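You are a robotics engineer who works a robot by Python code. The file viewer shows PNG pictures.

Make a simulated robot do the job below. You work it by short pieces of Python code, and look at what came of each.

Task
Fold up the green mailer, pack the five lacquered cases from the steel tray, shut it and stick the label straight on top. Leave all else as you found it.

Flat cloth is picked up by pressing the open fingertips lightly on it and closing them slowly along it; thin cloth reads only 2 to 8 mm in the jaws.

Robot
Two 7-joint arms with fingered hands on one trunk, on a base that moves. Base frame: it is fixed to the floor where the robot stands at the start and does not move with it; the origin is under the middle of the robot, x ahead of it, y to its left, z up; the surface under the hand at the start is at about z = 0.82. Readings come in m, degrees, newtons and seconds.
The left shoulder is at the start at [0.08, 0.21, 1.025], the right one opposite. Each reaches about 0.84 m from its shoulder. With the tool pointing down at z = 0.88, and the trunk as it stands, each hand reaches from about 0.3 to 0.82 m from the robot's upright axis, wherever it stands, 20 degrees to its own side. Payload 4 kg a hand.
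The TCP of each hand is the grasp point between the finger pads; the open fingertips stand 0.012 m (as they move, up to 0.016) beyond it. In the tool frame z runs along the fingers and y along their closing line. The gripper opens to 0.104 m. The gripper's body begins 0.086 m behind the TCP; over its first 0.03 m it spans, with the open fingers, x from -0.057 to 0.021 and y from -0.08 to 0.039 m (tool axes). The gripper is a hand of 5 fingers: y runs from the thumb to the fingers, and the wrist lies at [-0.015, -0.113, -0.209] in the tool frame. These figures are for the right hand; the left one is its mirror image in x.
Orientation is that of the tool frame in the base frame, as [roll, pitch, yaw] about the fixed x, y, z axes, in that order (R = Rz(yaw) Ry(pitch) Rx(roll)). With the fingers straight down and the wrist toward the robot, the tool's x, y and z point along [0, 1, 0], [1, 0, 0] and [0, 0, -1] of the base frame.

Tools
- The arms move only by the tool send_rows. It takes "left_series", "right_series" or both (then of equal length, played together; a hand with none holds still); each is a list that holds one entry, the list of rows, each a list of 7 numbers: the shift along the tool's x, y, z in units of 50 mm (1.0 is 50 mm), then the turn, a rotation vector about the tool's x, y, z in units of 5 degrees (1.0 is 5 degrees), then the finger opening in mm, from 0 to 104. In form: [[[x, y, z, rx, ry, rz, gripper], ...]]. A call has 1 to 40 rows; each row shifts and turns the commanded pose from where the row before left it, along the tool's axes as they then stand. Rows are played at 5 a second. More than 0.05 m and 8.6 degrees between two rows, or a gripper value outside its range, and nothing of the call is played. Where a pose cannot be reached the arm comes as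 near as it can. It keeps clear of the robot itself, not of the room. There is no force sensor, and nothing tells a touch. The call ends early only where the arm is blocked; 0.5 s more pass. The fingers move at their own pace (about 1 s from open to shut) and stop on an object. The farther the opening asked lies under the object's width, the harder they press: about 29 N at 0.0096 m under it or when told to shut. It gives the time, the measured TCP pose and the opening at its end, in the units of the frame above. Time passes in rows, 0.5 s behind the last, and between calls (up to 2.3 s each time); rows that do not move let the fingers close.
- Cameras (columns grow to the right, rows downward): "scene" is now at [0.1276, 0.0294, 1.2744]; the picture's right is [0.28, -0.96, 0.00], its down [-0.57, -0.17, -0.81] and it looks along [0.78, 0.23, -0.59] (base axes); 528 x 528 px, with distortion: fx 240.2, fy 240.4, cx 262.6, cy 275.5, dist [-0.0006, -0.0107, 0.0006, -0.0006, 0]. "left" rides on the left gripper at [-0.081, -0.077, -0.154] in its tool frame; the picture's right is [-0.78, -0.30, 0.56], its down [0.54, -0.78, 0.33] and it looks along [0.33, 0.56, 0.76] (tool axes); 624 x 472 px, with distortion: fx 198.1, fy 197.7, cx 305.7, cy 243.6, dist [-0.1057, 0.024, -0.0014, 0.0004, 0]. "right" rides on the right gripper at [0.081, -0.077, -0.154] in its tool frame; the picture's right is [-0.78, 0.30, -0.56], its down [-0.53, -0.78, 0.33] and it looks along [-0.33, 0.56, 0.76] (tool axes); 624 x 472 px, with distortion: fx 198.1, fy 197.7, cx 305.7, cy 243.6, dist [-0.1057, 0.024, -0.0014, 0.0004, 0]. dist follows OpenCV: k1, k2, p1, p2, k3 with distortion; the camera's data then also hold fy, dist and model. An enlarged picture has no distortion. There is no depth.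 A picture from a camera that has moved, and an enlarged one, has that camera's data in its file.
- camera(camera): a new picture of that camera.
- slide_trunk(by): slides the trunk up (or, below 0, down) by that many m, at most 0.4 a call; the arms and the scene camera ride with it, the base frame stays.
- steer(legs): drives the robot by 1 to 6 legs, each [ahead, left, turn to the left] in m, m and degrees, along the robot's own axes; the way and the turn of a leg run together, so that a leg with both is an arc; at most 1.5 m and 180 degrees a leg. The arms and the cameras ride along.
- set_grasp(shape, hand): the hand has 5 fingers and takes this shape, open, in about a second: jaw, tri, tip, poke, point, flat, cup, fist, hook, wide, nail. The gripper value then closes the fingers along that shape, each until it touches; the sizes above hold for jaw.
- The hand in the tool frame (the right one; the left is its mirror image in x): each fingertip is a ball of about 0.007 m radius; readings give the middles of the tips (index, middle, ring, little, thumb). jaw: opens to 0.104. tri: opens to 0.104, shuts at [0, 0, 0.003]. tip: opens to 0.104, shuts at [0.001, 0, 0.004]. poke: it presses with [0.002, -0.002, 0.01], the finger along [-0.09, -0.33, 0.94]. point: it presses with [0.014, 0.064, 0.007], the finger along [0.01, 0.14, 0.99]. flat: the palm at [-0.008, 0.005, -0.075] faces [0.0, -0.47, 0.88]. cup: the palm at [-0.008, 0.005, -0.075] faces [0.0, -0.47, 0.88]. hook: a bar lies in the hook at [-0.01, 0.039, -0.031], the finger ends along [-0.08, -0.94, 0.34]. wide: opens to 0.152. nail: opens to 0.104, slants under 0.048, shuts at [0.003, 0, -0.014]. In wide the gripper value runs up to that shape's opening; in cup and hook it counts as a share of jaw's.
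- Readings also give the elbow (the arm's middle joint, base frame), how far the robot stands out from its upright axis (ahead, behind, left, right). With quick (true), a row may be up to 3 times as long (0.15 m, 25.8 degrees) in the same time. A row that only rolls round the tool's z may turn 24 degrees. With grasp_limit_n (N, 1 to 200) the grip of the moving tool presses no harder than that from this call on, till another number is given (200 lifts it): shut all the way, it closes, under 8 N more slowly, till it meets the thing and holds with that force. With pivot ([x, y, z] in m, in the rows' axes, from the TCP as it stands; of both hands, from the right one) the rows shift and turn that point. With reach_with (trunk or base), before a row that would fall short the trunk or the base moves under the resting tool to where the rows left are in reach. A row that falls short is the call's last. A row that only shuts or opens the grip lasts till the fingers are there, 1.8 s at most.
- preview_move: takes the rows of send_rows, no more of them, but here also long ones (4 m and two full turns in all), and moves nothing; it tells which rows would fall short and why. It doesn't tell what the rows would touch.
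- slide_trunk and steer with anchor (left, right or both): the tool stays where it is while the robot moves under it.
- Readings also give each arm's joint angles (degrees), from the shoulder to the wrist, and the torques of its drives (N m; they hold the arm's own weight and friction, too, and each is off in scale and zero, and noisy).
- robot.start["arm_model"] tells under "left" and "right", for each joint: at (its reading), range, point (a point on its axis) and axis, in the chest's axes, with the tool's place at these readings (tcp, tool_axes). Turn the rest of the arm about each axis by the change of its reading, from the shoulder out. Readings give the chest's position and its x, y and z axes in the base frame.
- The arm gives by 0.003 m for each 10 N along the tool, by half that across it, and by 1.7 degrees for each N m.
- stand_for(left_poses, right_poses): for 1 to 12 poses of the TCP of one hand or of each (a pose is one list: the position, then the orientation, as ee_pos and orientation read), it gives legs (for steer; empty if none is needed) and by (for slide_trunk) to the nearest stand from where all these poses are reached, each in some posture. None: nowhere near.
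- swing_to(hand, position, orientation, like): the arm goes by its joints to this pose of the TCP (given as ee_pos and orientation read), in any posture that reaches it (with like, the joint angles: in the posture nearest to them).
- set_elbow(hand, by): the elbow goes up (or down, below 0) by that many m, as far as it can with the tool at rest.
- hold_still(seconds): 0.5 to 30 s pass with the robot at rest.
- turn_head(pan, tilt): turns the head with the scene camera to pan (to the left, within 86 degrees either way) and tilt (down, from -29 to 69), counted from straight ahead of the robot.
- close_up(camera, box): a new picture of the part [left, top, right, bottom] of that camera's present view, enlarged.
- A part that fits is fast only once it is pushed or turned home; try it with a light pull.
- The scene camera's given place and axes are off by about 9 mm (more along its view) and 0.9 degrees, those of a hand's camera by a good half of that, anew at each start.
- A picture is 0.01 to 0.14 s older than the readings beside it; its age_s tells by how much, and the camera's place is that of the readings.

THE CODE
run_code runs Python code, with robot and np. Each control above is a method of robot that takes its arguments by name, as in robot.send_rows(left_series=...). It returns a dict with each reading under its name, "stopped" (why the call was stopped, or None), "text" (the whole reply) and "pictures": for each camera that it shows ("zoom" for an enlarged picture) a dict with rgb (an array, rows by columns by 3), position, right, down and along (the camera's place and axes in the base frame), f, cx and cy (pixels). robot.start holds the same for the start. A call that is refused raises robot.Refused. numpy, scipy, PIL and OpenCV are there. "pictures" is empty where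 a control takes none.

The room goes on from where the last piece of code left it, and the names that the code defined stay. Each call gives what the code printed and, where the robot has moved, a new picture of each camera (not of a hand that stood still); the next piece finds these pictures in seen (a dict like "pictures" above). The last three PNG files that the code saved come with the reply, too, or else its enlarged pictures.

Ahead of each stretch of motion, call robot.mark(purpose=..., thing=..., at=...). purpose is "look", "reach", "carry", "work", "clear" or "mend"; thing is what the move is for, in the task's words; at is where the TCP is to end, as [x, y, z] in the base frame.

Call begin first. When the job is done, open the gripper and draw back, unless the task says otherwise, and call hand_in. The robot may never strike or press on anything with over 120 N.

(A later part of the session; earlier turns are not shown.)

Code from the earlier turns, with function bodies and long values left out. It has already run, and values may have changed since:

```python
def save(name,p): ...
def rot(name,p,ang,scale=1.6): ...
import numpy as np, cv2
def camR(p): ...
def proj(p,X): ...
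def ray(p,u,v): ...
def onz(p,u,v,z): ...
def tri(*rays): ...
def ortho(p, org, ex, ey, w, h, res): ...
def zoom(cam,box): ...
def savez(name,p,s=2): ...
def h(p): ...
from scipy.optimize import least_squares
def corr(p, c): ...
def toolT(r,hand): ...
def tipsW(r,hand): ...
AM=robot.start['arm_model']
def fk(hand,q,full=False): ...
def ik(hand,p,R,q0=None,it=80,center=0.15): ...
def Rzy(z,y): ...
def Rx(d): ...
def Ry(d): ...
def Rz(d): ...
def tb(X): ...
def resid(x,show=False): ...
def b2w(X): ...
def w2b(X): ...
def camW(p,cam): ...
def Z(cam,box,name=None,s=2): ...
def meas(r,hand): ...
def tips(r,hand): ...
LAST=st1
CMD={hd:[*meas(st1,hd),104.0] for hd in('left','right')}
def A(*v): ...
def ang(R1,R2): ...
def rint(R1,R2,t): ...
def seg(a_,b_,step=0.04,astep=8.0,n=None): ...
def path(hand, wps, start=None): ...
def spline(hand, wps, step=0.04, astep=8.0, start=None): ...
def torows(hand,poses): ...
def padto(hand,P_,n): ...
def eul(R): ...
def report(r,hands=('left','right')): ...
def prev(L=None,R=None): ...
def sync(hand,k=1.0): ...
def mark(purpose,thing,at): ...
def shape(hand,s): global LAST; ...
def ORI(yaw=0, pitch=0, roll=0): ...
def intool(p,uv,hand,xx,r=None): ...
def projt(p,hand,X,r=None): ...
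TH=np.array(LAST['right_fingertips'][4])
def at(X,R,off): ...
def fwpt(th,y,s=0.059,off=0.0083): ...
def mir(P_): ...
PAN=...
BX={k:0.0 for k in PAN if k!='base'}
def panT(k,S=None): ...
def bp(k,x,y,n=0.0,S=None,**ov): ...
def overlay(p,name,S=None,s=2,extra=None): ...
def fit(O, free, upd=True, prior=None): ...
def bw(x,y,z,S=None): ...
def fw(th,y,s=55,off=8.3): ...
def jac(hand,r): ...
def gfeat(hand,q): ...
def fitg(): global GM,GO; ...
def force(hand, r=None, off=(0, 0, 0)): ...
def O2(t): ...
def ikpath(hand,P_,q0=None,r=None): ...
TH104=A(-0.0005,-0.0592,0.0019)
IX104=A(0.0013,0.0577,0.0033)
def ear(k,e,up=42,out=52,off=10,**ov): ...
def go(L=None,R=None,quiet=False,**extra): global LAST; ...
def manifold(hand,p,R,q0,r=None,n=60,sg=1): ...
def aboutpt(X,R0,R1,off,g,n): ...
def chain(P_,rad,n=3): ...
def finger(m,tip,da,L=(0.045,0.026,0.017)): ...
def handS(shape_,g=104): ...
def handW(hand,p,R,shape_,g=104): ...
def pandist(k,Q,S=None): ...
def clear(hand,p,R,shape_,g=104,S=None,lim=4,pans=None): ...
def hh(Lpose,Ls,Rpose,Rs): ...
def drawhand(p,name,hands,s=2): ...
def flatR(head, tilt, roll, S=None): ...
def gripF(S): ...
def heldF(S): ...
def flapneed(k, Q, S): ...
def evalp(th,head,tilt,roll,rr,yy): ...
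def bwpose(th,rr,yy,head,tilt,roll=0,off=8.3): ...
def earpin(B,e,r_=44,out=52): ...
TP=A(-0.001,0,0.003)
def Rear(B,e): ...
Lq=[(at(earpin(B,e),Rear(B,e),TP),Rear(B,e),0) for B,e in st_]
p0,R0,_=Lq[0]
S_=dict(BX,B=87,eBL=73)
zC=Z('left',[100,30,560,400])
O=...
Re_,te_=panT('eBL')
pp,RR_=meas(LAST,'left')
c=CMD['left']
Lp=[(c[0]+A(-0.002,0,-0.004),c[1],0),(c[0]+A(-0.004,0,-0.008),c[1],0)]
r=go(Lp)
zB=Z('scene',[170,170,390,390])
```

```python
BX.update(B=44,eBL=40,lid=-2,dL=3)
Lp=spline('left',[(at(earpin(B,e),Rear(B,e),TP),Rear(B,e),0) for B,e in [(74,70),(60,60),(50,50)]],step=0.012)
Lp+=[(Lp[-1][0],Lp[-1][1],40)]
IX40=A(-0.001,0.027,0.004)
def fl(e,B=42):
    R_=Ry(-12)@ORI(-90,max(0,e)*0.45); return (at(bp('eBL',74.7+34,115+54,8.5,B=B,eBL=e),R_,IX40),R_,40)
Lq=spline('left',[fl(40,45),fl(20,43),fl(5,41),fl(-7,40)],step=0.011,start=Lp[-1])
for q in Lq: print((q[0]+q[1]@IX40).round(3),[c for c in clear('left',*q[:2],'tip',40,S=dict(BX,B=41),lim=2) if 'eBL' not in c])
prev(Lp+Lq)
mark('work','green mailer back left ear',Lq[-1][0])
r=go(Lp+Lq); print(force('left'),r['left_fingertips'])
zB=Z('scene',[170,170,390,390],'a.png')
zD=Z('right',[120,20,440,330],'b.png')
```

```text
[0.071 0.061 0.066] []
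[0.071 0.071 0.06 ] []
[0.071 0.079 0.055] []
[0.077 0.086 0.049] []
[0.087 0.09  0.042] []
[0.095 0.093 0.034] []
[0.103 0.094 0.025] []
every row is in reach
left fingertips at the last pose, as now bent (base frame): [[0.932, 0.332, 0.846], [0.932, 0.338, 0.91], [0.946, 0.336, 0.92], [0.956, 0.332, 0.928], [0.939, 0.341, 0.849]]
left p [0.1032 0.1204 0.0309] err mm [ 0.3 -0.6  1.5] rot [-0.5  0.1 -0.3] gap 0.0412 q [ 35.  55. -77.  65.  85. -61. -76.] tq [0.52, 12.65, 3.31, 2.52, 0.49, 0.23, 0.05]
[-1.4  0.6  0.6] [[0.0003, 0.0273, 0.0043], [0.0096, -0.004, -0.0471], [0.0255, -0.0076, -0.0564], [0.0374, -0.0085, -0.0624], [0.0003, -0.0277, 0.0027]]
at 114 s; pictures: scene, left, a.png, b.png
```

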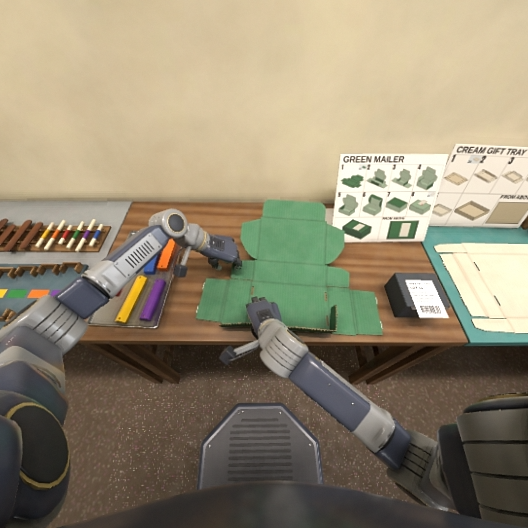

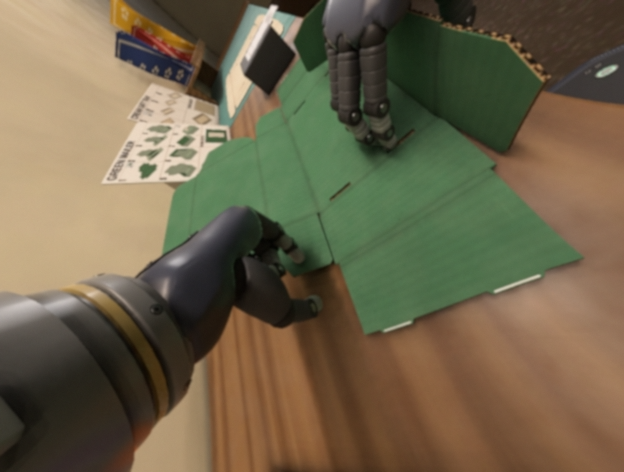

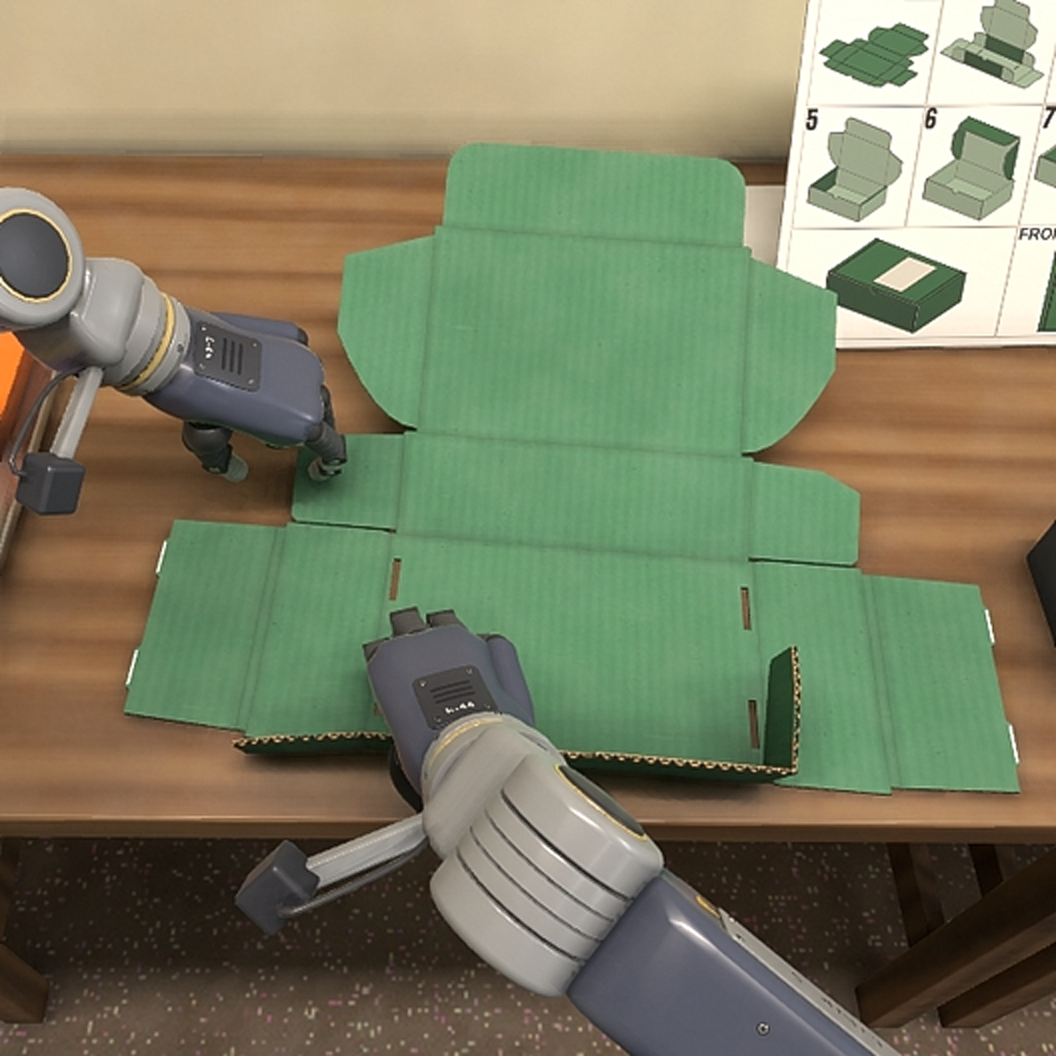

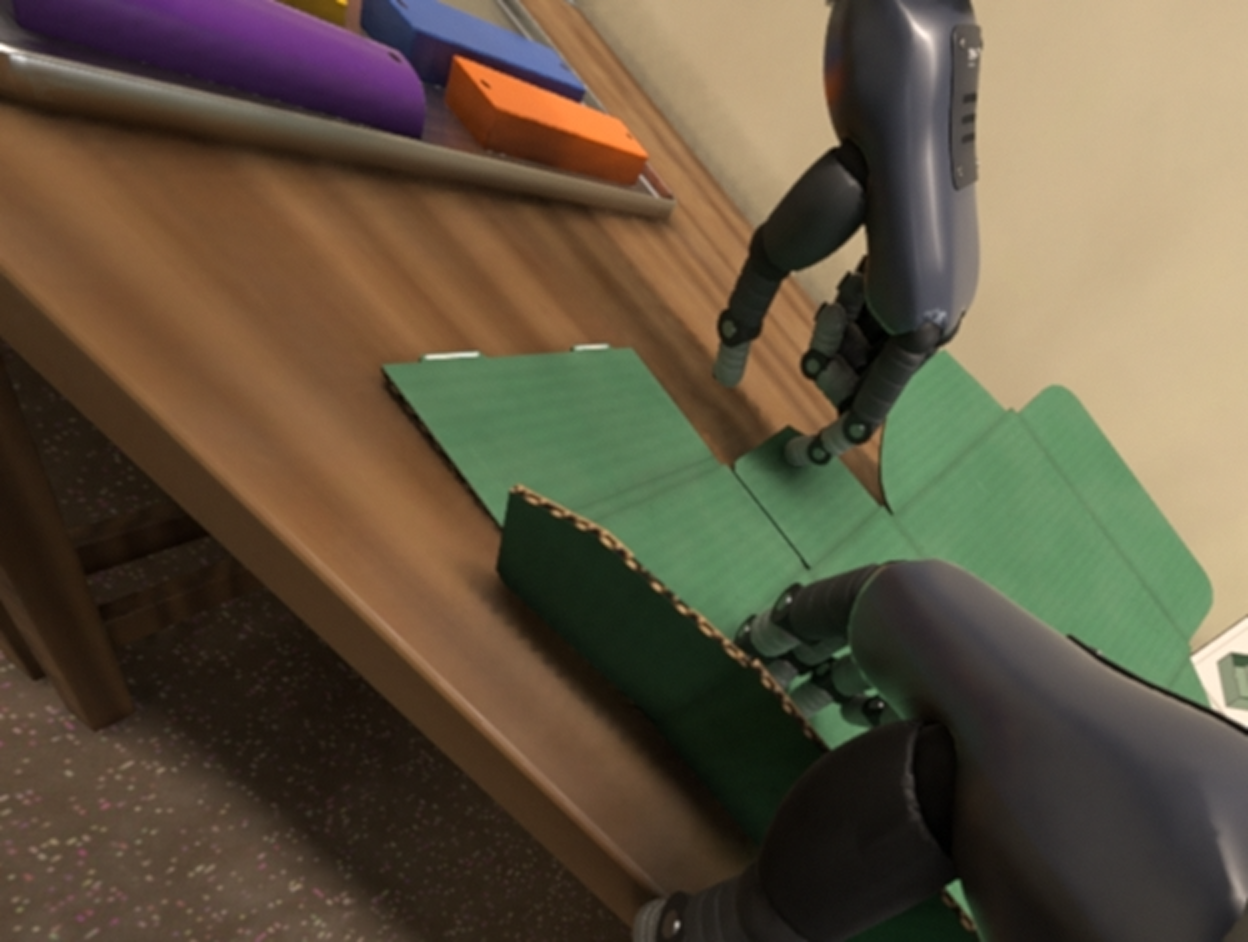

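```python
import inspect
print(BX)
print(CMD)
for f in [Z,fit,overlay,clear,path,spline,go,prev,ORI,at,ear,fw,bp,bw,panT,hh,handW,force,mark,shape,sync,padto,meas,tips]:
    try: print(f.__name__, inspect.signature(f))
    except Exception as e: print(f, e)
print(PAN)
zB=Z('scene',[150,150,410,410],'zB')
zD=Z('right',[120,20,440,330],'zD')
zL=Z('left',[100,40,520,440],'zL')
```

```text
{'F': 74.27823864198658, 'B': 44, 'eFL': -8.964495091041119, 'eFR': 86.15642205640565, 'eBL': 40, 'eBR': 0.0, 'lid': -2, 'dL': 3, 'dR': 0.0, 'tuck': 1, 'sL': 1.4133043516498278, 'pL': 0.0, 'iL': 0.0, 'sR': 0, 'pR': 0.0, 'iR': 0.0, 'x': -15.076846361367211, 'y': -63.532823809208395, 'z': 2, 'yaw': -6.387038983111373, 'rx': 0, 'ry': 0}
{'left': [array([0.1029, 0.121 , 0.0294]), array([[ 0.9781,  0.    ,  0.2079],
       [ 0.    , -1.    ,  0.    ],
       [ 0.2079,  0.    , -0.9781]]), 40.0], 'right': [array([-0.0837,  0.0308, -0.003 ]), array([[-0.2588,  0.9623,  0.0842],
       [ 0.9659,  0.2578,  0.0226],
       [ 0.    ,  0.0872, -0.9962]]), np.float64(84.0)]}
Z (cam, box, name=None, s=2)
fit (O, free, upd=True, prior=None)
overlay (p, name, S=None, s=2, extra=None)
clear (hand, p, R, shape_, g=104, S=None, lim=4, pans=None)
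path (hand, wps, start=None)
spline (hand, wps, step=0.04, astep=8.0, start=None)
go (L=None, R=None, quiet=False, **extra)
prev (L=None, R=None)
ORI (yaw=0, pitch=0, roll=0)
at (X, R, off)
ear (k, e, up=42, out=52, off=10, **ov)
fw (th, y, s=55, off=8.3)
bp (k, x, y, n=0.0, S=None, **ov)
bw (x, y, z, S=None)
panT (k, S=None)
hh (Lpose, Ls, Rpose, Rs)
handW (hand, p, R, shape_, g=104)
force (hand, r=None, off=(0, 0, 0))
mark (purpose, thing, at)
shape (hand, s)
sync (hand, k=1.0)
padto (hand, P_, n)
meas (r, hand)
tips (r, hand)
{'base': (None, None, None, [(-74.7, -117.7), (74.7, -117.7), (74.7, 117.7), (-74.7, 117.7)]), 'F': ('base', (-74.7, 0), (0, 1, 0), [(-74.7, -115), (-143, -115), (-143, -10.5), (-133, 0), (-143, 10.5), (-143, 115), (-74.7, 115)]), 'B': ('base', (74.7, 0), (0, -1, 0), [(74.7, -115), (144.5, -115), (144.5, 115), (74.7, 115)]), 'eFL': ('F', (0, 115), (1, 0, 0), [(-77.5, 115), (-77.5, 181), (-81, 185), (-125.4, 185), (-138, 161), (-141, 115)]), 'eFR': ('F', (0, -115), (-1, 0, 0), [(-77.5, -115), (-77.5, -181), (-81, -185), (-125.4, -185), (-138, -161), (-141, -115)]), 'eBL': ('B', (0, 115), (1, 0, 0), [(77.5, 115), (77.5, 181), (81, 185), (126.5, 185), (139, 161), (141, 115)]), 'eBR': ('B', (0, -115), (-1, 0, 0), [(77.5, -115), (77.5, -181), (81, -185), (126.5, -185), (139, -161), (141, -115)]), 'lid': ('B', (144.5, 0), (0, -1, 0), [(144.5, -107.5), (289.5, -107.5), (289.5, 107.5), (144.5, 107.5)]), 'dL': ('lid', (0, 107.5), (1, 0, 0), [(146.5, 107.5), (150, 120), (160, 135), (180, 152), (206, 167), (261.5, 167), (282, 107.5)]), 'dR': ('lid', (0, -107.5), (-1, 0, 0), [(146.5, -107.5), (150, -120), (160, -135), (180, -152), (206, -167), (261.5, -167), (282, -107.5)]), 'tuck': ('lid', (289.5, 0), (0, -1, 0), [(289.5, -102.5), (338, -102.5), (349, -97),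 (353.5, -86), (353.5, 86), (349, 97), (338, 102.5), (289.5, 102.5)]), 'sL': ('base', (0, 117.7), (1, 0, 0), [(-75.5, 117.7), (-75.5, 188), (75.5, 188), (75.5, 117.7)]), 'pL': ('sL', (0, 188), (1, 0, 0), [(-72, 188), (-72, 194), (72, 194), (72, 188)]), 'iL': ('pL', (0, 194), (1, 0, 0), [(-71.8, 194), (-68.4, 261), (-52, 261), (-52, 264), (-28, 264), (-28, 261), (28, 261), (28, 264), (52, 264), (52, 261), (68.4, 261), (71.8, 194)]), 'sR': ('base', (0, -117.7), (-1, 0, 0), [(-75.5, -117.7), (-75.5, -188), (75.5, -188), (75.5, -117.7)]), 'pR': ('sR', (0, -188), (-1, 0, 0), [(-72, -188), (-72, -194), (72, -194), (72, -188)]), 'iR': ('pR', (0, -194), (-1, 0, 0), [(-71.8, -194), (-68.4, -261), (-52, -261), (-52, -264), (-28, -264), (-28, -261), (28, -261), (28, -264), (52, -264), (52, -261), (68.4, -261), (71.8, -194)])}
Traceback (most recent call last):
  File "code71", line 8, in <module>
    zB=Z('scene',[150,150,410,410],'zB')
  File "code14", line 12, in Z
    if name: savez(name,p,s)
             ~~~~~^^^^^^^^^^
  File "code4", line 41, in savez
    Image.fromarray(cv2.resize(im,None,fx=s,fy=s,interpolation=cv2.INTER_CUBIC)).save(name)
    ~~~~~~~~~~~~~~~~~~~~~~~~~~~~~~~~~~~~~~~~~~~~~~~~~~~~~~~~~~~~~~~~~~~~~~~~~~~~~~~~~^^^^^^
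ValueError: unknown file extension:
at 114 s; pictures: 180_zoom.png
```

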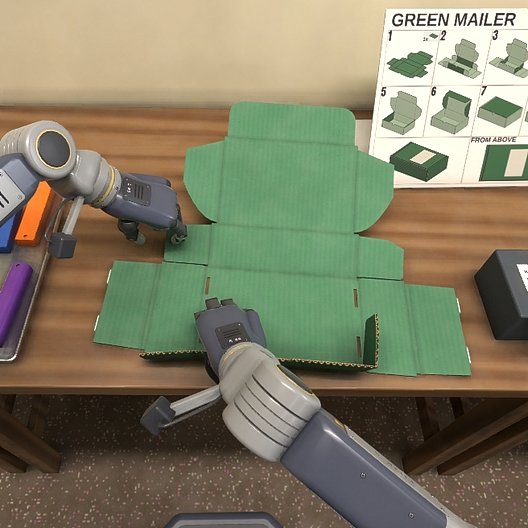

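```python
zB=Z('scene',[170,170,390,390],'zB.png')
zD=Z('right',[120,20,440,330],'zD.png')
zL=Z('left',[60,20,560,460],'zL.png')
```

```text
at 114 s; pictures: zB.png, zD.png, zL.png
```

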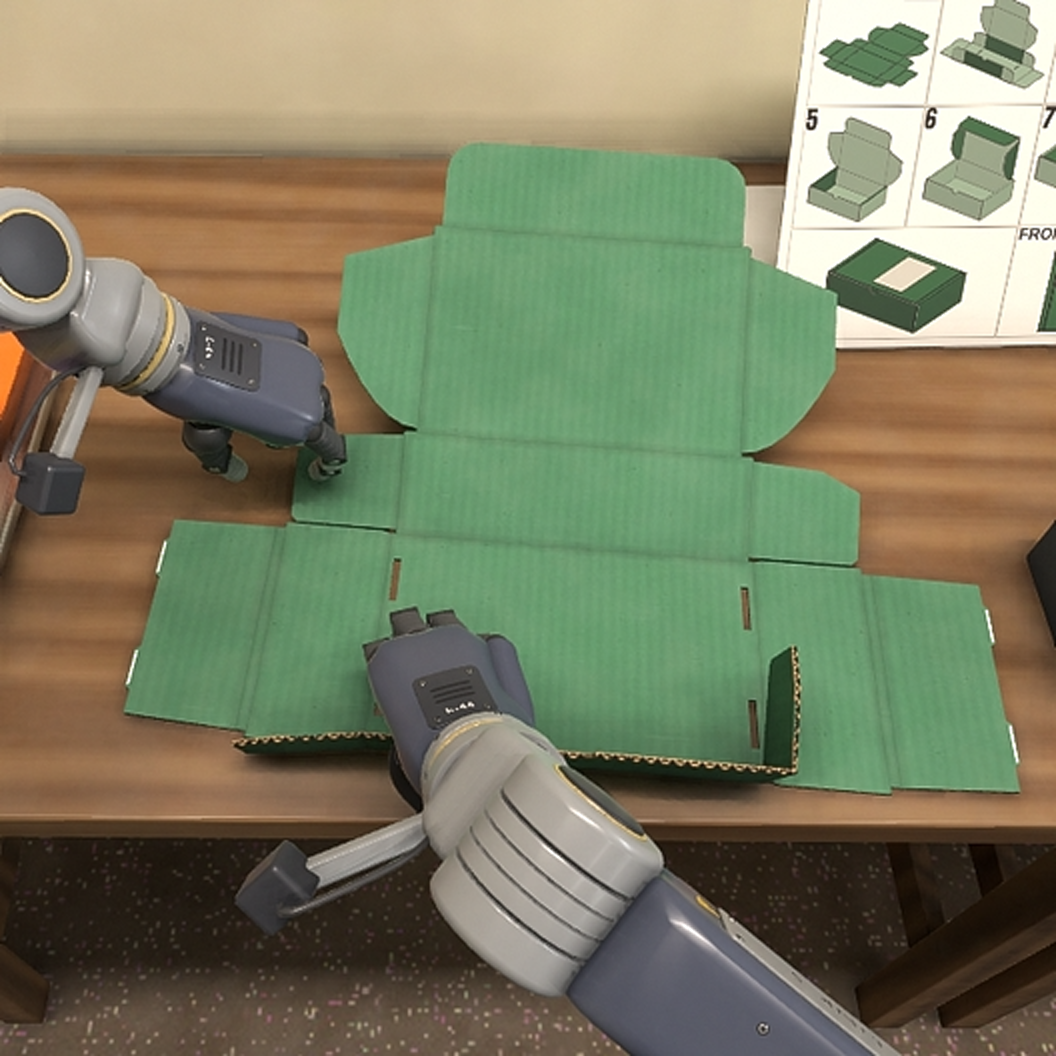

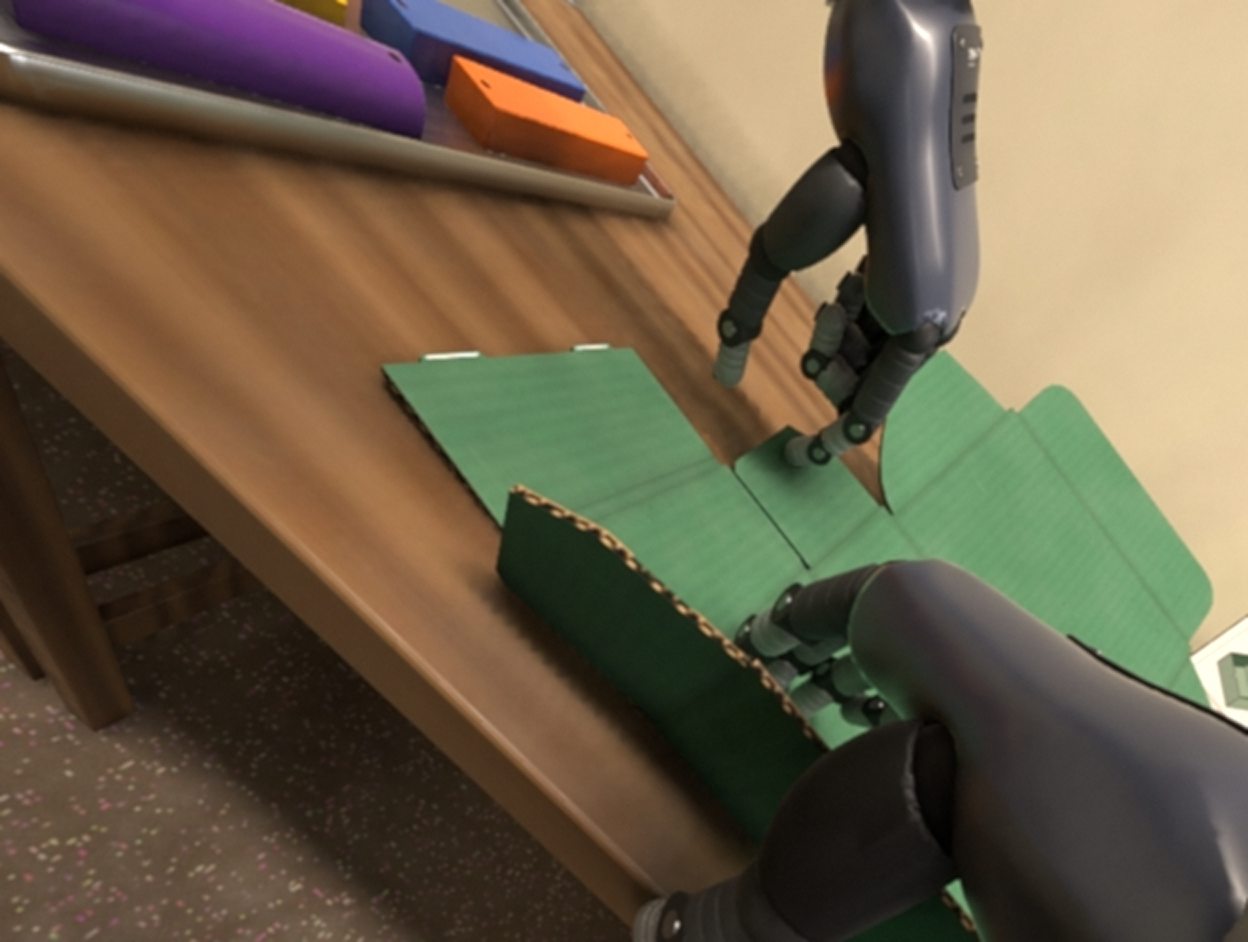

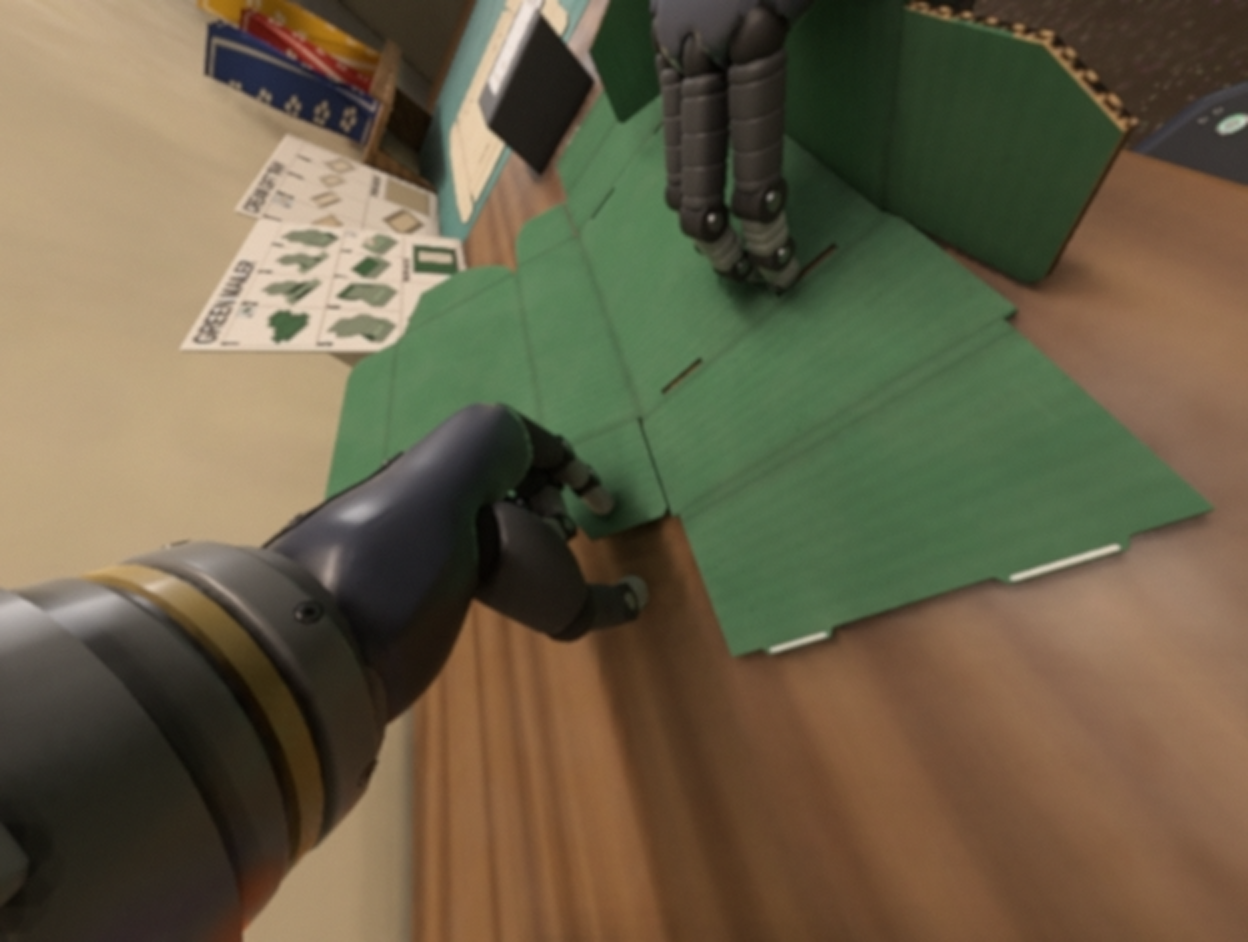

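```python
BX.update(B=30,eBL=0,lid=-2)
O=[(zB,(124,713),'iL',(-68.4,261)),(zB,(174,521),'iL',(68.4,261)),(zB,(1019,792),'iR',(-68.4,-261)),(zB,(979,585),'iR',(68.4,-261)),
(zB,(345,257),'dL',(261.5,167)),(zB,(836,293),'dR',(261.5,-167)),(zB,(443,226),'tuck',(289.5,102.5)),(zB,(744,248),'tuck',(289.5,-102.5)),
(zB,(860,494),'eBR',(126.5,-185)),(zB,(235,745),'eFL',(-125.4,185)),(zB,(797,769),'F',(-143,-115)),(zB,(793,649),'eFR',(-125.4,-185)),
(zD,(385,366),'iL',(-68.4,261)),(zD,(632,348),'iL',(68.4,261)),(zD,(516,487),'eFL',(-125.4,185)),(zD,(1010,410),'lid',(289.5,107.5)),(zD,(892,513),'B',(144.5,110)),(zD,(791,426),'eBL',(126.5,185)),
(zL,(1213,510),'iL',(-68.4,261)),(zL,(735,656),'iL',(68.4,261)),(zL,(1132,122),'eFL',(-125.4,185)),(zL,(592,540),'eBL',(126.5,185))]
fit(O,['x','y','yaw','F','B','lid','eFL','eFR','eBL','eBR','dL','dR','sL'])
overlay(zB,'o1.png'); overlay(zD,'o2.png'); overlay(zL,'o3.png')
```

```text
{'x': -15.2, 'y': -63.6, 'yaw': -5.8, 'F': 74.4, 'B': 28.2, 'lid': -4.2, 'eFL': -9.0, 'eFR': 87.4, 'eBL': 0.3, 'eBR': -0.6, 'dL': 4.5, 'dR': 0.2, 'sL': 2.6} res mm [0.6 0.4 1.  3.1 0.6 0.9 1.5 1.4 1.2 1.4 1.  2.  1.7 1.2 3.4 0.9 0.4 0.2 1.1 1.9 1.2 2.3]
at 114 s; pictures: o1.png, o2.png, o3.png
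```

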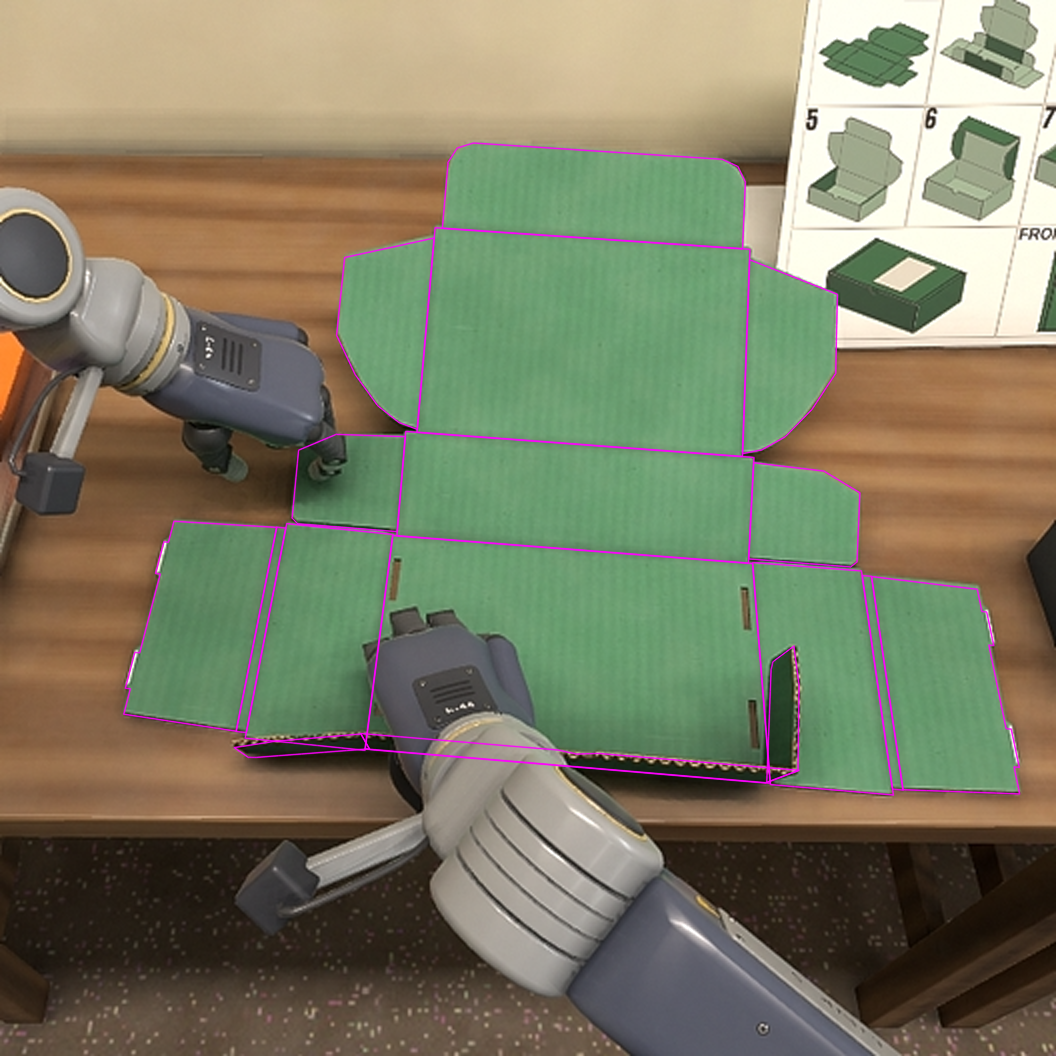

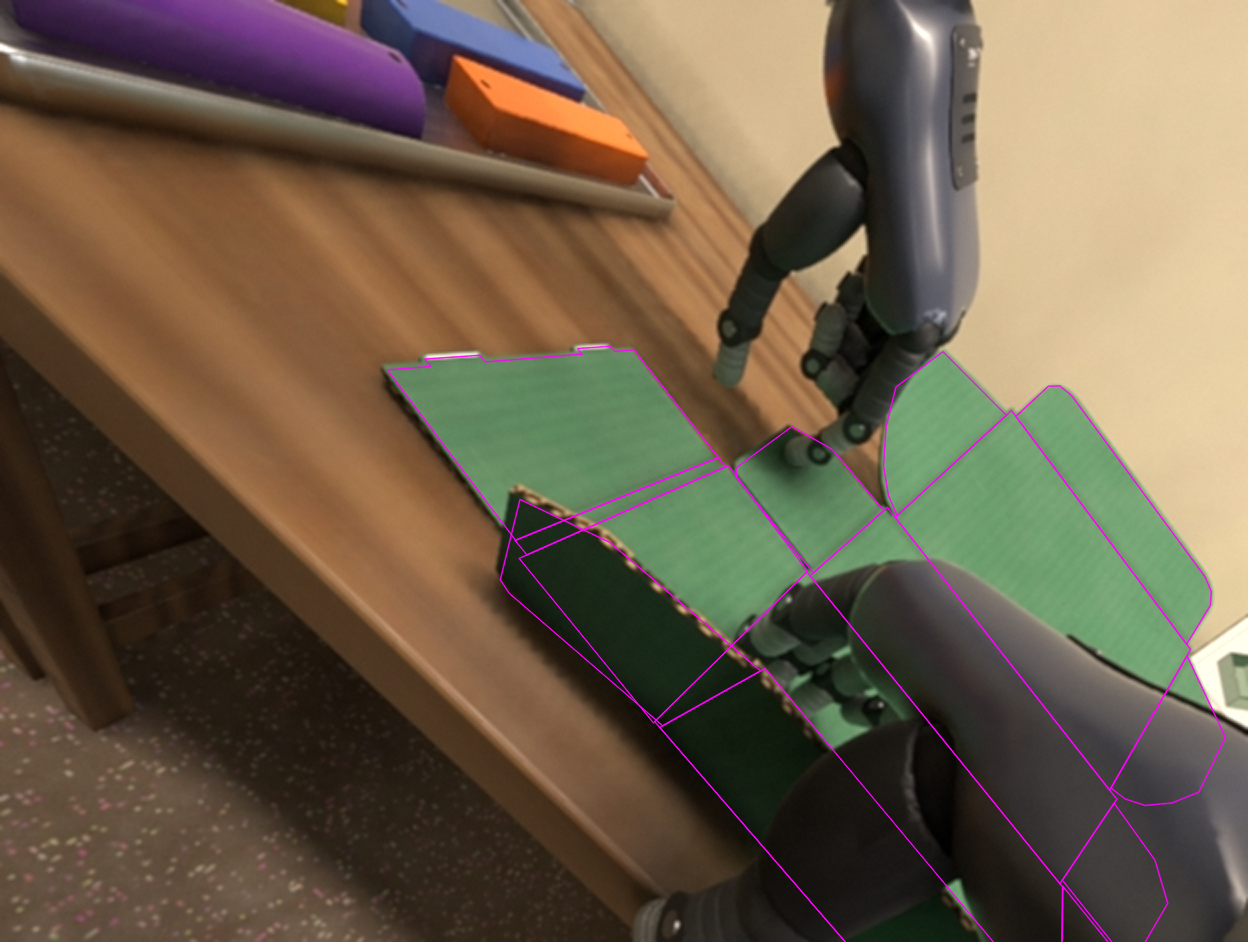

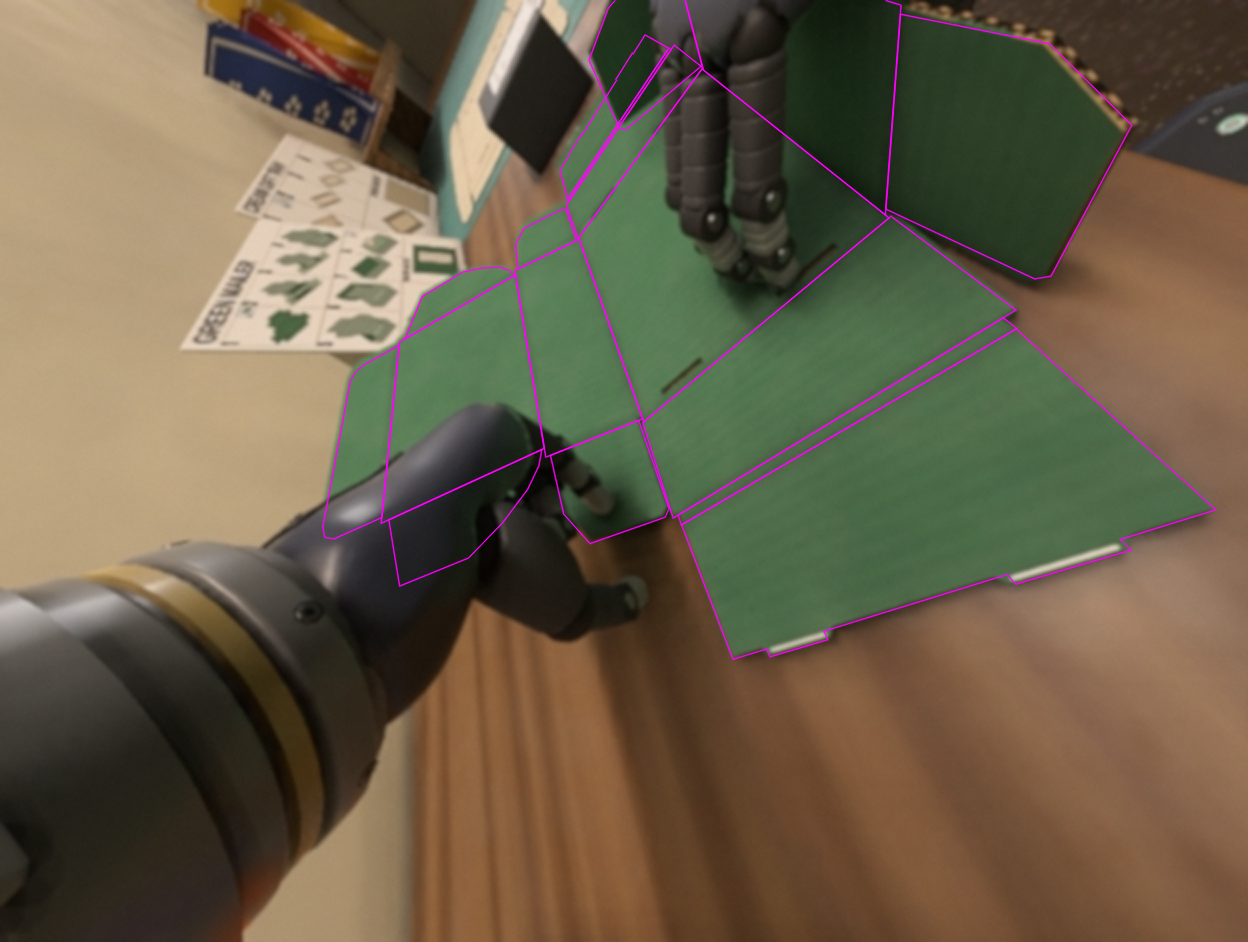

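```python
np.set_printoptions(suppress=True,linewidth=200)
for k,v in handS('tip',104).items(): print(k,(v*1000).round().astype(int).tolist())
print(AM['left'] if 'left' in AM else AM)
```

```text
f0 [[9, 30, -77, 11], [7, 38, -65, 10], [6, 47, -52, 10], [4, 55, -40, 10], [3, 55, -31, 9], [2, 55, -22, 8], [1, 55, -13, 8], [1, 56, -8, 8], [1, 58, -2, 7], [1, 59, 3, 7]]
th [[0, -18, -88, 16], [0, -24, -75, 15], [0, -31, -61, 14], [0, -37, -48, 13], [0, -42, -38, 12], [0, -46, -29, 11], [0, -51, -19, 10], [0, -54, -12, 9], [0, -57, -5, 8], [0, -60, 2, 8]]
f1 [[-11, 30, -80, 11], [-11, 29, -65, 10], [-10, 29, -49, 10], [-10, 28, -34, 10], [-10, 20, -33, 9], [-10, 12, -31, 8], [-10, 4, -30, 8], [-10, 2, -36, 8], [-9, -1, -41, 7], [-9, -3, -47, 7]]
f2 [[-29, 26, -82, 11], [-28, 24, -68, 10], [-27, 23, -53, 10], [-26, 21, -39, 10], [-26, 13, -39, 9], [-25, 6, -38, 8], [-25, -2, -38, 8], [-25, -4, -44, 8], [-25, -5, -49, 7], [-25, -7, -55, 7]]
f3 [[-45, 20, -86, 11], [-43, 19, -73, 10], [-42, 19, -61, 10], [-40, 18, -48, 10], [-39, 11, -48, 9], [-39, 5, -47, 8], [-38, -2, -47, 8], [-38, -4, -52, 8], [-37, -6, -57, 7], [-37, -8, -62, 7]]
palm [[4, 22, -86, 16], [4, 0, -98, 18], [4, -28, -110, 21], [-18, 22, -86, 16], [-18, 0, -98, 18], [-18, -28, -110, 21], [-40, 22, -86, 16], [-40, 0, -98, 18], [-40, -28, -110, 21]]
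wrist [[-15, -50, -128, 32], [-15, -80, -166, 38], [-15, -113, -209, 48]]
cam [[85, -83, -163, 24], [50, -80, -160, 12]]
{'at': [55.43, 76.55, -29.24, 97.47, 58.88, -115.42, 13.63], 'range': [[-107.0, 107.0], [-66.0, 124.0], [-147.0, 147.0], [2.0, 147.0], [-164.0, 164.0], [-115.0, 115.0], [-172.0, 172.0]], 'point': [[0.0769, 0.2084, 0.0706], [0.0771, 0.2085, 0.0006], [0.1268, 0.2806, -0.0201], [0.2325, 0.4511, -0.0853], [0.2623, 0.4149, 0.0008], [0.3518, 0.3712, 0.1788], [0.3942, 0.3713, 0.1231]], 'axis': [[-0.0029, -0.0014, 1.0], [0.8235, -0.5674, 0.0016], [-0.5525, -0.8012, 0.2299], [0.6555, -0.588, -0.474], [-0.4387, 0.2144, -0.8727], [-0.1875, -0.9716, -0.1444], [-0.6055, -0.0014, 0.7959]], 'slides': [False, False, False, False, False, False, False], 'tcp': [0.4663, 0.3566, -0.0299], 'tool_axes': [[0.0, 1.0, 0.0018], [1.0, 0.0, 0.0046], [0.0046, 0.0018, -1.0]]}
at 114 s; pictures: none, as the robot has not moved
```

```python
import functools,time
@functools.lru_cache(None)
def HS(hand,shape_,g):
    S=handS(shape_,g); m=A(-1 if hand=='left' else 1,1,1,1)
    return np.vstack(list(S.values()))*m,np.array([k+':%d'%i for k,v in S.items() for i in range(len(v))])
def HW(hand,p,R,shape_,g):
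    Q,N=HS(hand,shape_,int(round(g))); return np.hstack([Q[:,:3]@R.T+p,Q[:,3:]])
POLY={k:np.array(v[3],float) for k,v in PAN.items()}
def pd2(k,L):
    P0=POLY[k]; P1=np.roll(P0,-1,0); E=P1-P0; D=L[:,None,:2]-P0[None]
    t=np.clip((D*E).sum(2)/(E*E).sum(1),0,1); d=np.linalg.norm(D-t[...,None]*E,axis=2).min(1)
    y=L[:,1:2]; c=((P0[:,1]>y)!=(P1[:,1]>y))&(L[:,0:1]<P0[:,0]+(y-P0[:,1])*E[:,0]/np.where(E[:,1]==0,1e-9,E[:,1]))
    return np.where(c.sum(1)%2==1,0,d)
def frames(S): return {k:panT(k,S) for k in PAN}
def boxd(Q,lo,hi):
    d=np.maximum(np.array(lo)-Q[:,:3],Q[:,:3]-np.array(hi)); return (np.linalg.norm(np.maximum(d,0),axis=1)+np.minimum(d.max(1),0)-Q[:,3])*1000
def envd(Q):
    return {'table':boxd(Q,(-0.126,-1,-0.05),(0.5,1,0)),'tray':boxd(Q,(-0.085,0.285,-0.05),(0.305,0.525,0.024)),'printer':boxd(Q,(-0.09,-0.495,-0.05),(0.055,-0.365,0.073)),
            'sheet':np.maximum((0.225+0.3*Q[:,2]-Q[:,0])*.95,Q[:,1]+0.235)*1000-Q[:,3]*1000,'wall':(0.44-Q[:,0]-Q[:,3])*1000}
def alld(Q,FR,other=None,side=None):
    out={}
    for k,(R,t) in FR.items():
        L=(Q[:,:3]-t)@R*1000; d2=pd2(k,L); d=np.hypot(d2,L[:,2])
        if side and k in side: d=np.where((L[:,2]*side[k]<0)&(np.abs(L[:,2])<25),np.where(d2>0,np.maximum(d2,np.minimum(d,3*d2-np.abs(L[:,2]))),-d),d)
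        out[k]=d-1.3-Q[:,3]*1000
    out.update(envd(Q))
    if other is not None: out['other']=(np.linalg.norm(Q[:,None,:3]-other[None,:,:3],axis=2)-other[None,:,3]).min(1)*1000-Q[:,3]*1000
    return out
def chk(hand,p,R,shape_,g,S=None,lim=4,other=None):
    Q=HW(hand,p,R,shape_,g); N=HS(hand,shape_,int(round(g)))[1]
    return ' '.join('%s-%s %.0f'%(N[d.argmin()],k,d.min()) for k,d in alld(Q,frames(S or BX),other).items() if d.min()<lim)
def oth(hand,shape_):
    p,R=meas(LAST,hand); return HW(hand,p,R,shape_,CMD[hand][2])
def rodopt(hand,shape_,g,off,steps,other=None,marg=7,free=('th:9','th:8','th:7'),wsm=0.25,side=None,wo=0.1):
    # steps: dict(S=state, pt=lambda u,v: point, u=(want,lo,hi,w), v=(...), o=(yaw,pitch,roll))
    N=HS(hand,shape_,int(round(g)))[1]; mg=np.array([-1.0 if n in free else marg for n in N]); out=[]; xp=None
    for st_ in steps:
        FR=frames(st_['S']); o0=np.array(st_['o'],float)
        def f(x):
            R=ORI(*x[2:]); p=at(st_['pt'](x[0],x[1]),R,off); D=alld(HW(hand,p,R,shape_,g),FR,other,side)
            e=[np.maximum(mg-d,0)*(1.0) for d in D.values()]
            return np.concatenate(e+[[(x[0]-st_['u'][0])*st_['u'][3],(x[1]-st_['v'][0])*st_['v'][3]],(x[2:]-o0)*wo]+([(x[2:]-xp[2:])*wsm*0.3] if xp is not None else []))
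        lo=[st_['u'][1],st_['v'][1],-400,-400,-400]; hi=[st_['u'][2],st_['v'][2],400,400,400]
        x0=np.clip(np.array([st_['u'][0],st_['v'][0],*o0]),np.array(lo)+1e-3,np.array(hi)-1e-3)
        s=least_squares(f,x0,bounds=(lo,hi),diff_step=None,max_nfev=40); xp=s.x
        R=ORI(*xp[2:]); p=at(st_['pt'](xp[0],xp[1]),R,off); out.append((p,R,g))
        print(st_.get('n'),xp.round(),p.round(3),'|',chk(hand,p,R,shape_,g,st_['S'],marg-1,other))
    return out
THL=TH104*A(-1,1,1); IXL=IX104*A(-1,1,1)
OR_=oth('right','jaw')
t0=time.time()
steps=[]
for th,r0,o in[(32,85,(0,0,-70)),(45,75,(0,0,-65)),(60,62,(0,0,-60)),(75,60,(0,0,-55)),(90,58,(0,0,-55)),(105,58,(0,0,-50)),(120,58,(0,0,-50)),(135,58,(0,0,-50))]:
    S=dict(BX,B=th,lid=-2)
    steps.append(dict(n=th,S=S,pt=(lambda u,v,S=S:bp('B',74.7+u,v,-8.8,S=S)),u=(r0,50,130,0.15),v=(100,90,106,0.3),o=o))
W_=rodopt('left','tip',104,THL,steps,OR_,side={k:-1 for k in('B','lid','dL','eBL')})
print(time.time()-t0)
for q in ikpath('left',W_): print(q)
print(LAST['left_joint angles'])
```

```text
32 [104. 106. -29. -12. -80.] [ 0.208 -0.013  0.048] | th:9-lid -2 th:9-dL -2
45 [ 75. 101. -18. -12. -79.] [ 0.181 -0.005  0.048] | th:9-B 1 th:9-lid -1 th:8-dL 1
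60 [ 62. 100. -11. -10. -71.] [0.164 0.005 0.049] | th:9-B -1 th:8-eBL 5 th:8-lid 2 th:8-dL 3
75 [ 61. 100.  -7.  -8. -61.] [0.151 0.013 0.056] | th:9-B -1 th:7-eBL 5 th:8-lid 2 th:8-dL 3
90 [ 58. 100.  -3.  -4. -57.] [0.137 0.022 0.059] | th:9-B -1 th:7-eBL 5 th:8-lid 4 th:8-dL 5
105 [ 58. 100.  -1.  -1. -53.] [0.122 0.028 0.061] | th:9-B -1 th:8-eBL 6 th:8-lid 5
120 [ 58. 100.  -0.  -0. -51.] [0.107 0.031 0.058] | th:9-B -0 th:9-lid 5
135 [ 58. 100.  -0.  -0. -50.] [0.094 0.033 0.051] | th:9-B -0 th:9-lid 5
1.8471155166625977
(array([ -0.,  60., -32.,   2., 113., -73., -33.]), np.float64(0.067), np.float64(14.4))
(array([  0.,  57., -19.,   2., 104., -71., -35.]), np.float64(0.033), np.float64(7.1))
(array([  1.,  56., -14.,   4.,  96., -67., -35.]), np.float64(0.0), np.float64(0.0))
(array([  9.,  39., -22.,  43.,  80., -57., -10.]), np.float64(0.0), np.float64(0.0))
(array([ 13.,  30., -25.,  60.,  69., -51.,   2.]), np.float64(0.0), np.float64(0.0))
(array([ 16.,  24., -28.,  71.,  57., -49.,  11.]), np.float64(0.0), np.float64(0.0))
(array([ 17.,  20., -29.,  76.,  52., -48.,  14.]), np.float64(0.0), np.float64(0.0))
(array([ 18.,  17., -29.,  79.,  50., -48.,  13.]), np.float64(0.0), np.float64(0.0))
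[35.0, 55.2, -76.9, 64.8, 85.4, -61.3, -76.4]
at 114 s; pictures: none, as the robot has not moved
```

```python
def shoulder(hand,r=None):
    r=r or LAST; Ch=np.array(r['chest axes']).T; return b2w(np.array(r['chest position'])+Ch@np.array(AM[hand]['point'][1]))
def wrist(hand,p,R): return p+R@A(0.015 if hand=='left' else -0.015,-0.113,-0.209)
print(shoulder('left'),shoulder('right'))
def rodopt(hand,shape_,g,off,steps,other=None,marg=7,free=('th:9','th:8','th:7'),wsm=0.25,side=None,wo=0.1,reach=0.585,sh=None,quiet=False):
    N=HS(hand,shape_,int(round(g)))[1]; mg=np.array([-1.0 if n in free else marg for n in N]); out=[]; xp=None; sh=shoulder(hand) if sh is None else sh; rodopt.X=[]; rodopt.cost=0
    for st_ in steps:
        FR=frames(st_['S']); o0=np.array(st_['o'],float)
        def f(x):
            R=ORI(*x[2:]); p=at(st_['pt'](x[0],x[1]),R,off); D=alld(HW(hand,p,R,shape_,g),FR,other,side)
            e=[np.maximum(mg-d,0)*(1.0) for d in D.values()]
            return np.concatenate(e+[[(x[0]-st_['u'][0])*st_['u'][3],(x[1]-st_['v'][0])*st_['v'][3],1000*max(0,np.linalg.norm(wrist(hand,p,R)-sh)-reach)],(x[2:]-o0)*wo]+([(x[2:]-xp[2:])*wsm*0.3] if xp is not None else []))
        lo=[st_['u'][1],st_['v'][1],-400,-400,-400]; hi=[st_['u'][2],st_['v'][2],400,400,400]
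        x0=np.clip(np.array([st_['u'][0],st_['v'][0],*o0]),np.array(lo)+1e-3,np.array(hi)-1e-3)
        s=least_squares(f,x0,bounds=(lo,hi),max_nfev=40); xp=s.x; rodopt.X.append(xp); rodopt.cost+=s.cost
        R=ORI(*xp[2:]); p=at(st_['pt'](xp[0],xp[1]),R,off); out.append((p,R,g))
        if not quiet: print(st_.get('n'),xp.round(),p.round(3),'reach %.3f'%np.linalg.norm(wrist(hand,p,R)-sh),'c%.0f'%s.cost,'|',chk(hand,p,R,shape_,g,st_['S'],marg-1,other))
    return out
S=dict(BX,B=32,lid=-3)
def under(u,v,S):
    return bp('B',74.7+u,v,-8.8,S=S) if u<70 else bp('lid',74.7+u,v,-8.8,S=S)
for shp,g,off,free in[('tip',104,THL,('th:9','th:8','th:7')),('tip',104,IXL,('f0:9','f0:8','f0:7')),('tip',0,A(0,0,0.003),('f0:9','f0:8','f0:7','th:9','th:8','th:7')),('nail',42,TH*A(-1,1,1),('th:9','th:8','th:7','th:6'))]:
    print(shp,g,off)
    for o in[(0,10,-70),(20,0,-70),(-90,40,0),(-60,30,-30),(-120,40,30),(-30,20,-50)]:
        rodopt('left',shp,g,off,[dict(n=o,S=S,pt=lambda u,v:under(u,v,S),u=(85,45,150,0.08),v=(102,90,140,0.25),o=o)],OR_,free=free,side={k:-1 for k in('B','lid','dL','eBL')},wo=0.02,marg=5)
```

```text
[-0.3763  0.2315  0.4243] [-0.3786 -0.1884  0.4237]
tip 104 [ 0.0005 -0.0592  0.0019]
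(0, 10, -70) [ 69. 123. -23.  21. -74.] [0.194 0.044 0.038] reach 0.585 c18 | th:9-B 3 th:9-eBL -0 th:8-dL 2
(20, 0, -70) [ 69. 123. -23.  21. -74.] [0.194 0.044 0.038] reach 0.585 c18 | th:9-B 3 th:9-eBL -0 th:8-dL 2
(-90, 40, 0) [ 85. 104. -80.  50.  -6.] [ 0.156 -0.011  0.085] reach 0.591 c1001 | th:8-lid -6 th:7-dL -7
(-60, 30, -30) [ 69. 123. -23.  21. -74.] [0.194 0.044 0.038] reach 0.585 c18 | th:9-B 3 th:9-eBL -0 th:8-dL 2
(-120, 40, 30) [ 73. 126. -90.  52.  18.] [0.122 0.012 0.078] reach 0.585 c23 | th:8-eBL -2 th:7-dL -1
(-30, 20, -50) [ 69. 123. -23.  21. -74.] [0.194 0.044 0.038] reach 0.585 c18 | th:9-B 3 th:9-eBL -0 th:8-dL 2
tip 104 [-0.0013  0.0577  0.0033]
(0, 10, -70) [102.  90. -53.  30. -78.] [0.108 0.036 0.04 ] reach 0.595 c1544 | f1:6-eBL -8 f0:6-lid -2 f0:2-dL -9 palm:8-table -2 wrist:2-tray -17
(20, 0, -70) [ 102.  116.   77. -101.  -34.] [0.133 0.056 0.092] reach 0.585 c13 | f0:9-dL 2
(-90, 40, 0) [ 70. 135. -37.  -4. -57.] [0.095 0.097 0.034] reach 0.585 c38 | f0:9-eBL 3
(-60, 30, -30) [ 77. 136. -25. -12. -63.] [0.098 0.093 0.041] reach 0.586 c39 | f0:4-dL 4
(-120, 40, 30) [ 88.  99. -56.  26. -69.] [0.101 0.052 0.031] reach 0.601 c1350 | f1:6-eBL -9 f0:7-lid -1 f0:2-dL -10 f3:6-table 3 wrist:2-tray -4
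(-30, 20, -50) [ 94. 106. -56.  28. -67.] [0.107 0.057 0.032] reach 0.599 c899 | f1:6-eBL -9 f0:8-lid 0 f0:3-dL -9 wrist:2-tray -1
tip 0 [0.    0.    0.003]
(0, 10, -70) [ 82. 126.  -2. -18. -70.] [0.146 0.05  0.038] reach 0.585 c21 | th:9-eBL 2 th:9-dL -1
(20, 0, -70) [ 81. 126.  -0. -21. -69.] [0.146 0.05  0.038] reach 0.585 c21 | th:9-eBL 1 th:9-dL -1
(-90, 40, 0) [ 83. 127.  -9. -10. -72.] [0.147 0.05  0.039] reach 0.585 c24 | th:8-eBL 3 th:9-dL -2
(-60, 30, -30) [ 83. 127.  -8. -10. -72.] [0.147 0.05  0.038] reach 0.585 c22 | th:8-eBL 3 th:9-dL -2
(-120, 40, 30) [ 83. 127.  -9. -10. -72.] [0.147 0.05  0.039] reach 0.585 c26 | th:8-eBL 3 th:9-dL -2
(-30, 20, -50) [ 83. 127.  -8. -11. -71.] [0.147 0.05  0.038] reach 0.585 c21 | th:9-eBL 2 th:9-dL -2
nail 42 [-0.0017 -0.0289 -0.015 ]
(0, 10, -70) [ 83. 129.   8. -22. -51.] [0.17  0.035 0.021] reach 0.563 c27 | th:6-eBL -1 th:8-dL -3
(20, 0, -70) [ 83. 130.   8. -23. -50.] [0.17  0.035 0.02 ] reach 0.563 c27 | th:6-eBL -1 th:8-dL -3
(-90, 40, 0) [ 86. 131.  -2. -18. -56.] [0.172 0.032 0.025] reach 0.585 c31 | th:6-eBL -2 th:8-dL -2
(-60, 30, -30) [ 86. 131.  -2. -18. -56.] [0.172 0.032 0.025] reach 0.585 c29 | th:6-eBL -1 th:8-dL -2
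(-120, 40, 30) [ 81. 131. -95.  55.  74.] [0.128 0.024 0.042] reach 0.620 c2867 | th:2-eBL -3 th:9-dL 1 cam:0-table -42 wrist:2-tray -2
(-30, 20, -50) [ 83. 130.   8. -23. -50.] [0.17  0.035 0.02 ] reach 0.563 c28 | th:6-eBL -1 th:8-dL -3
at 114 s; pictures: none, as the robot has not moved
```

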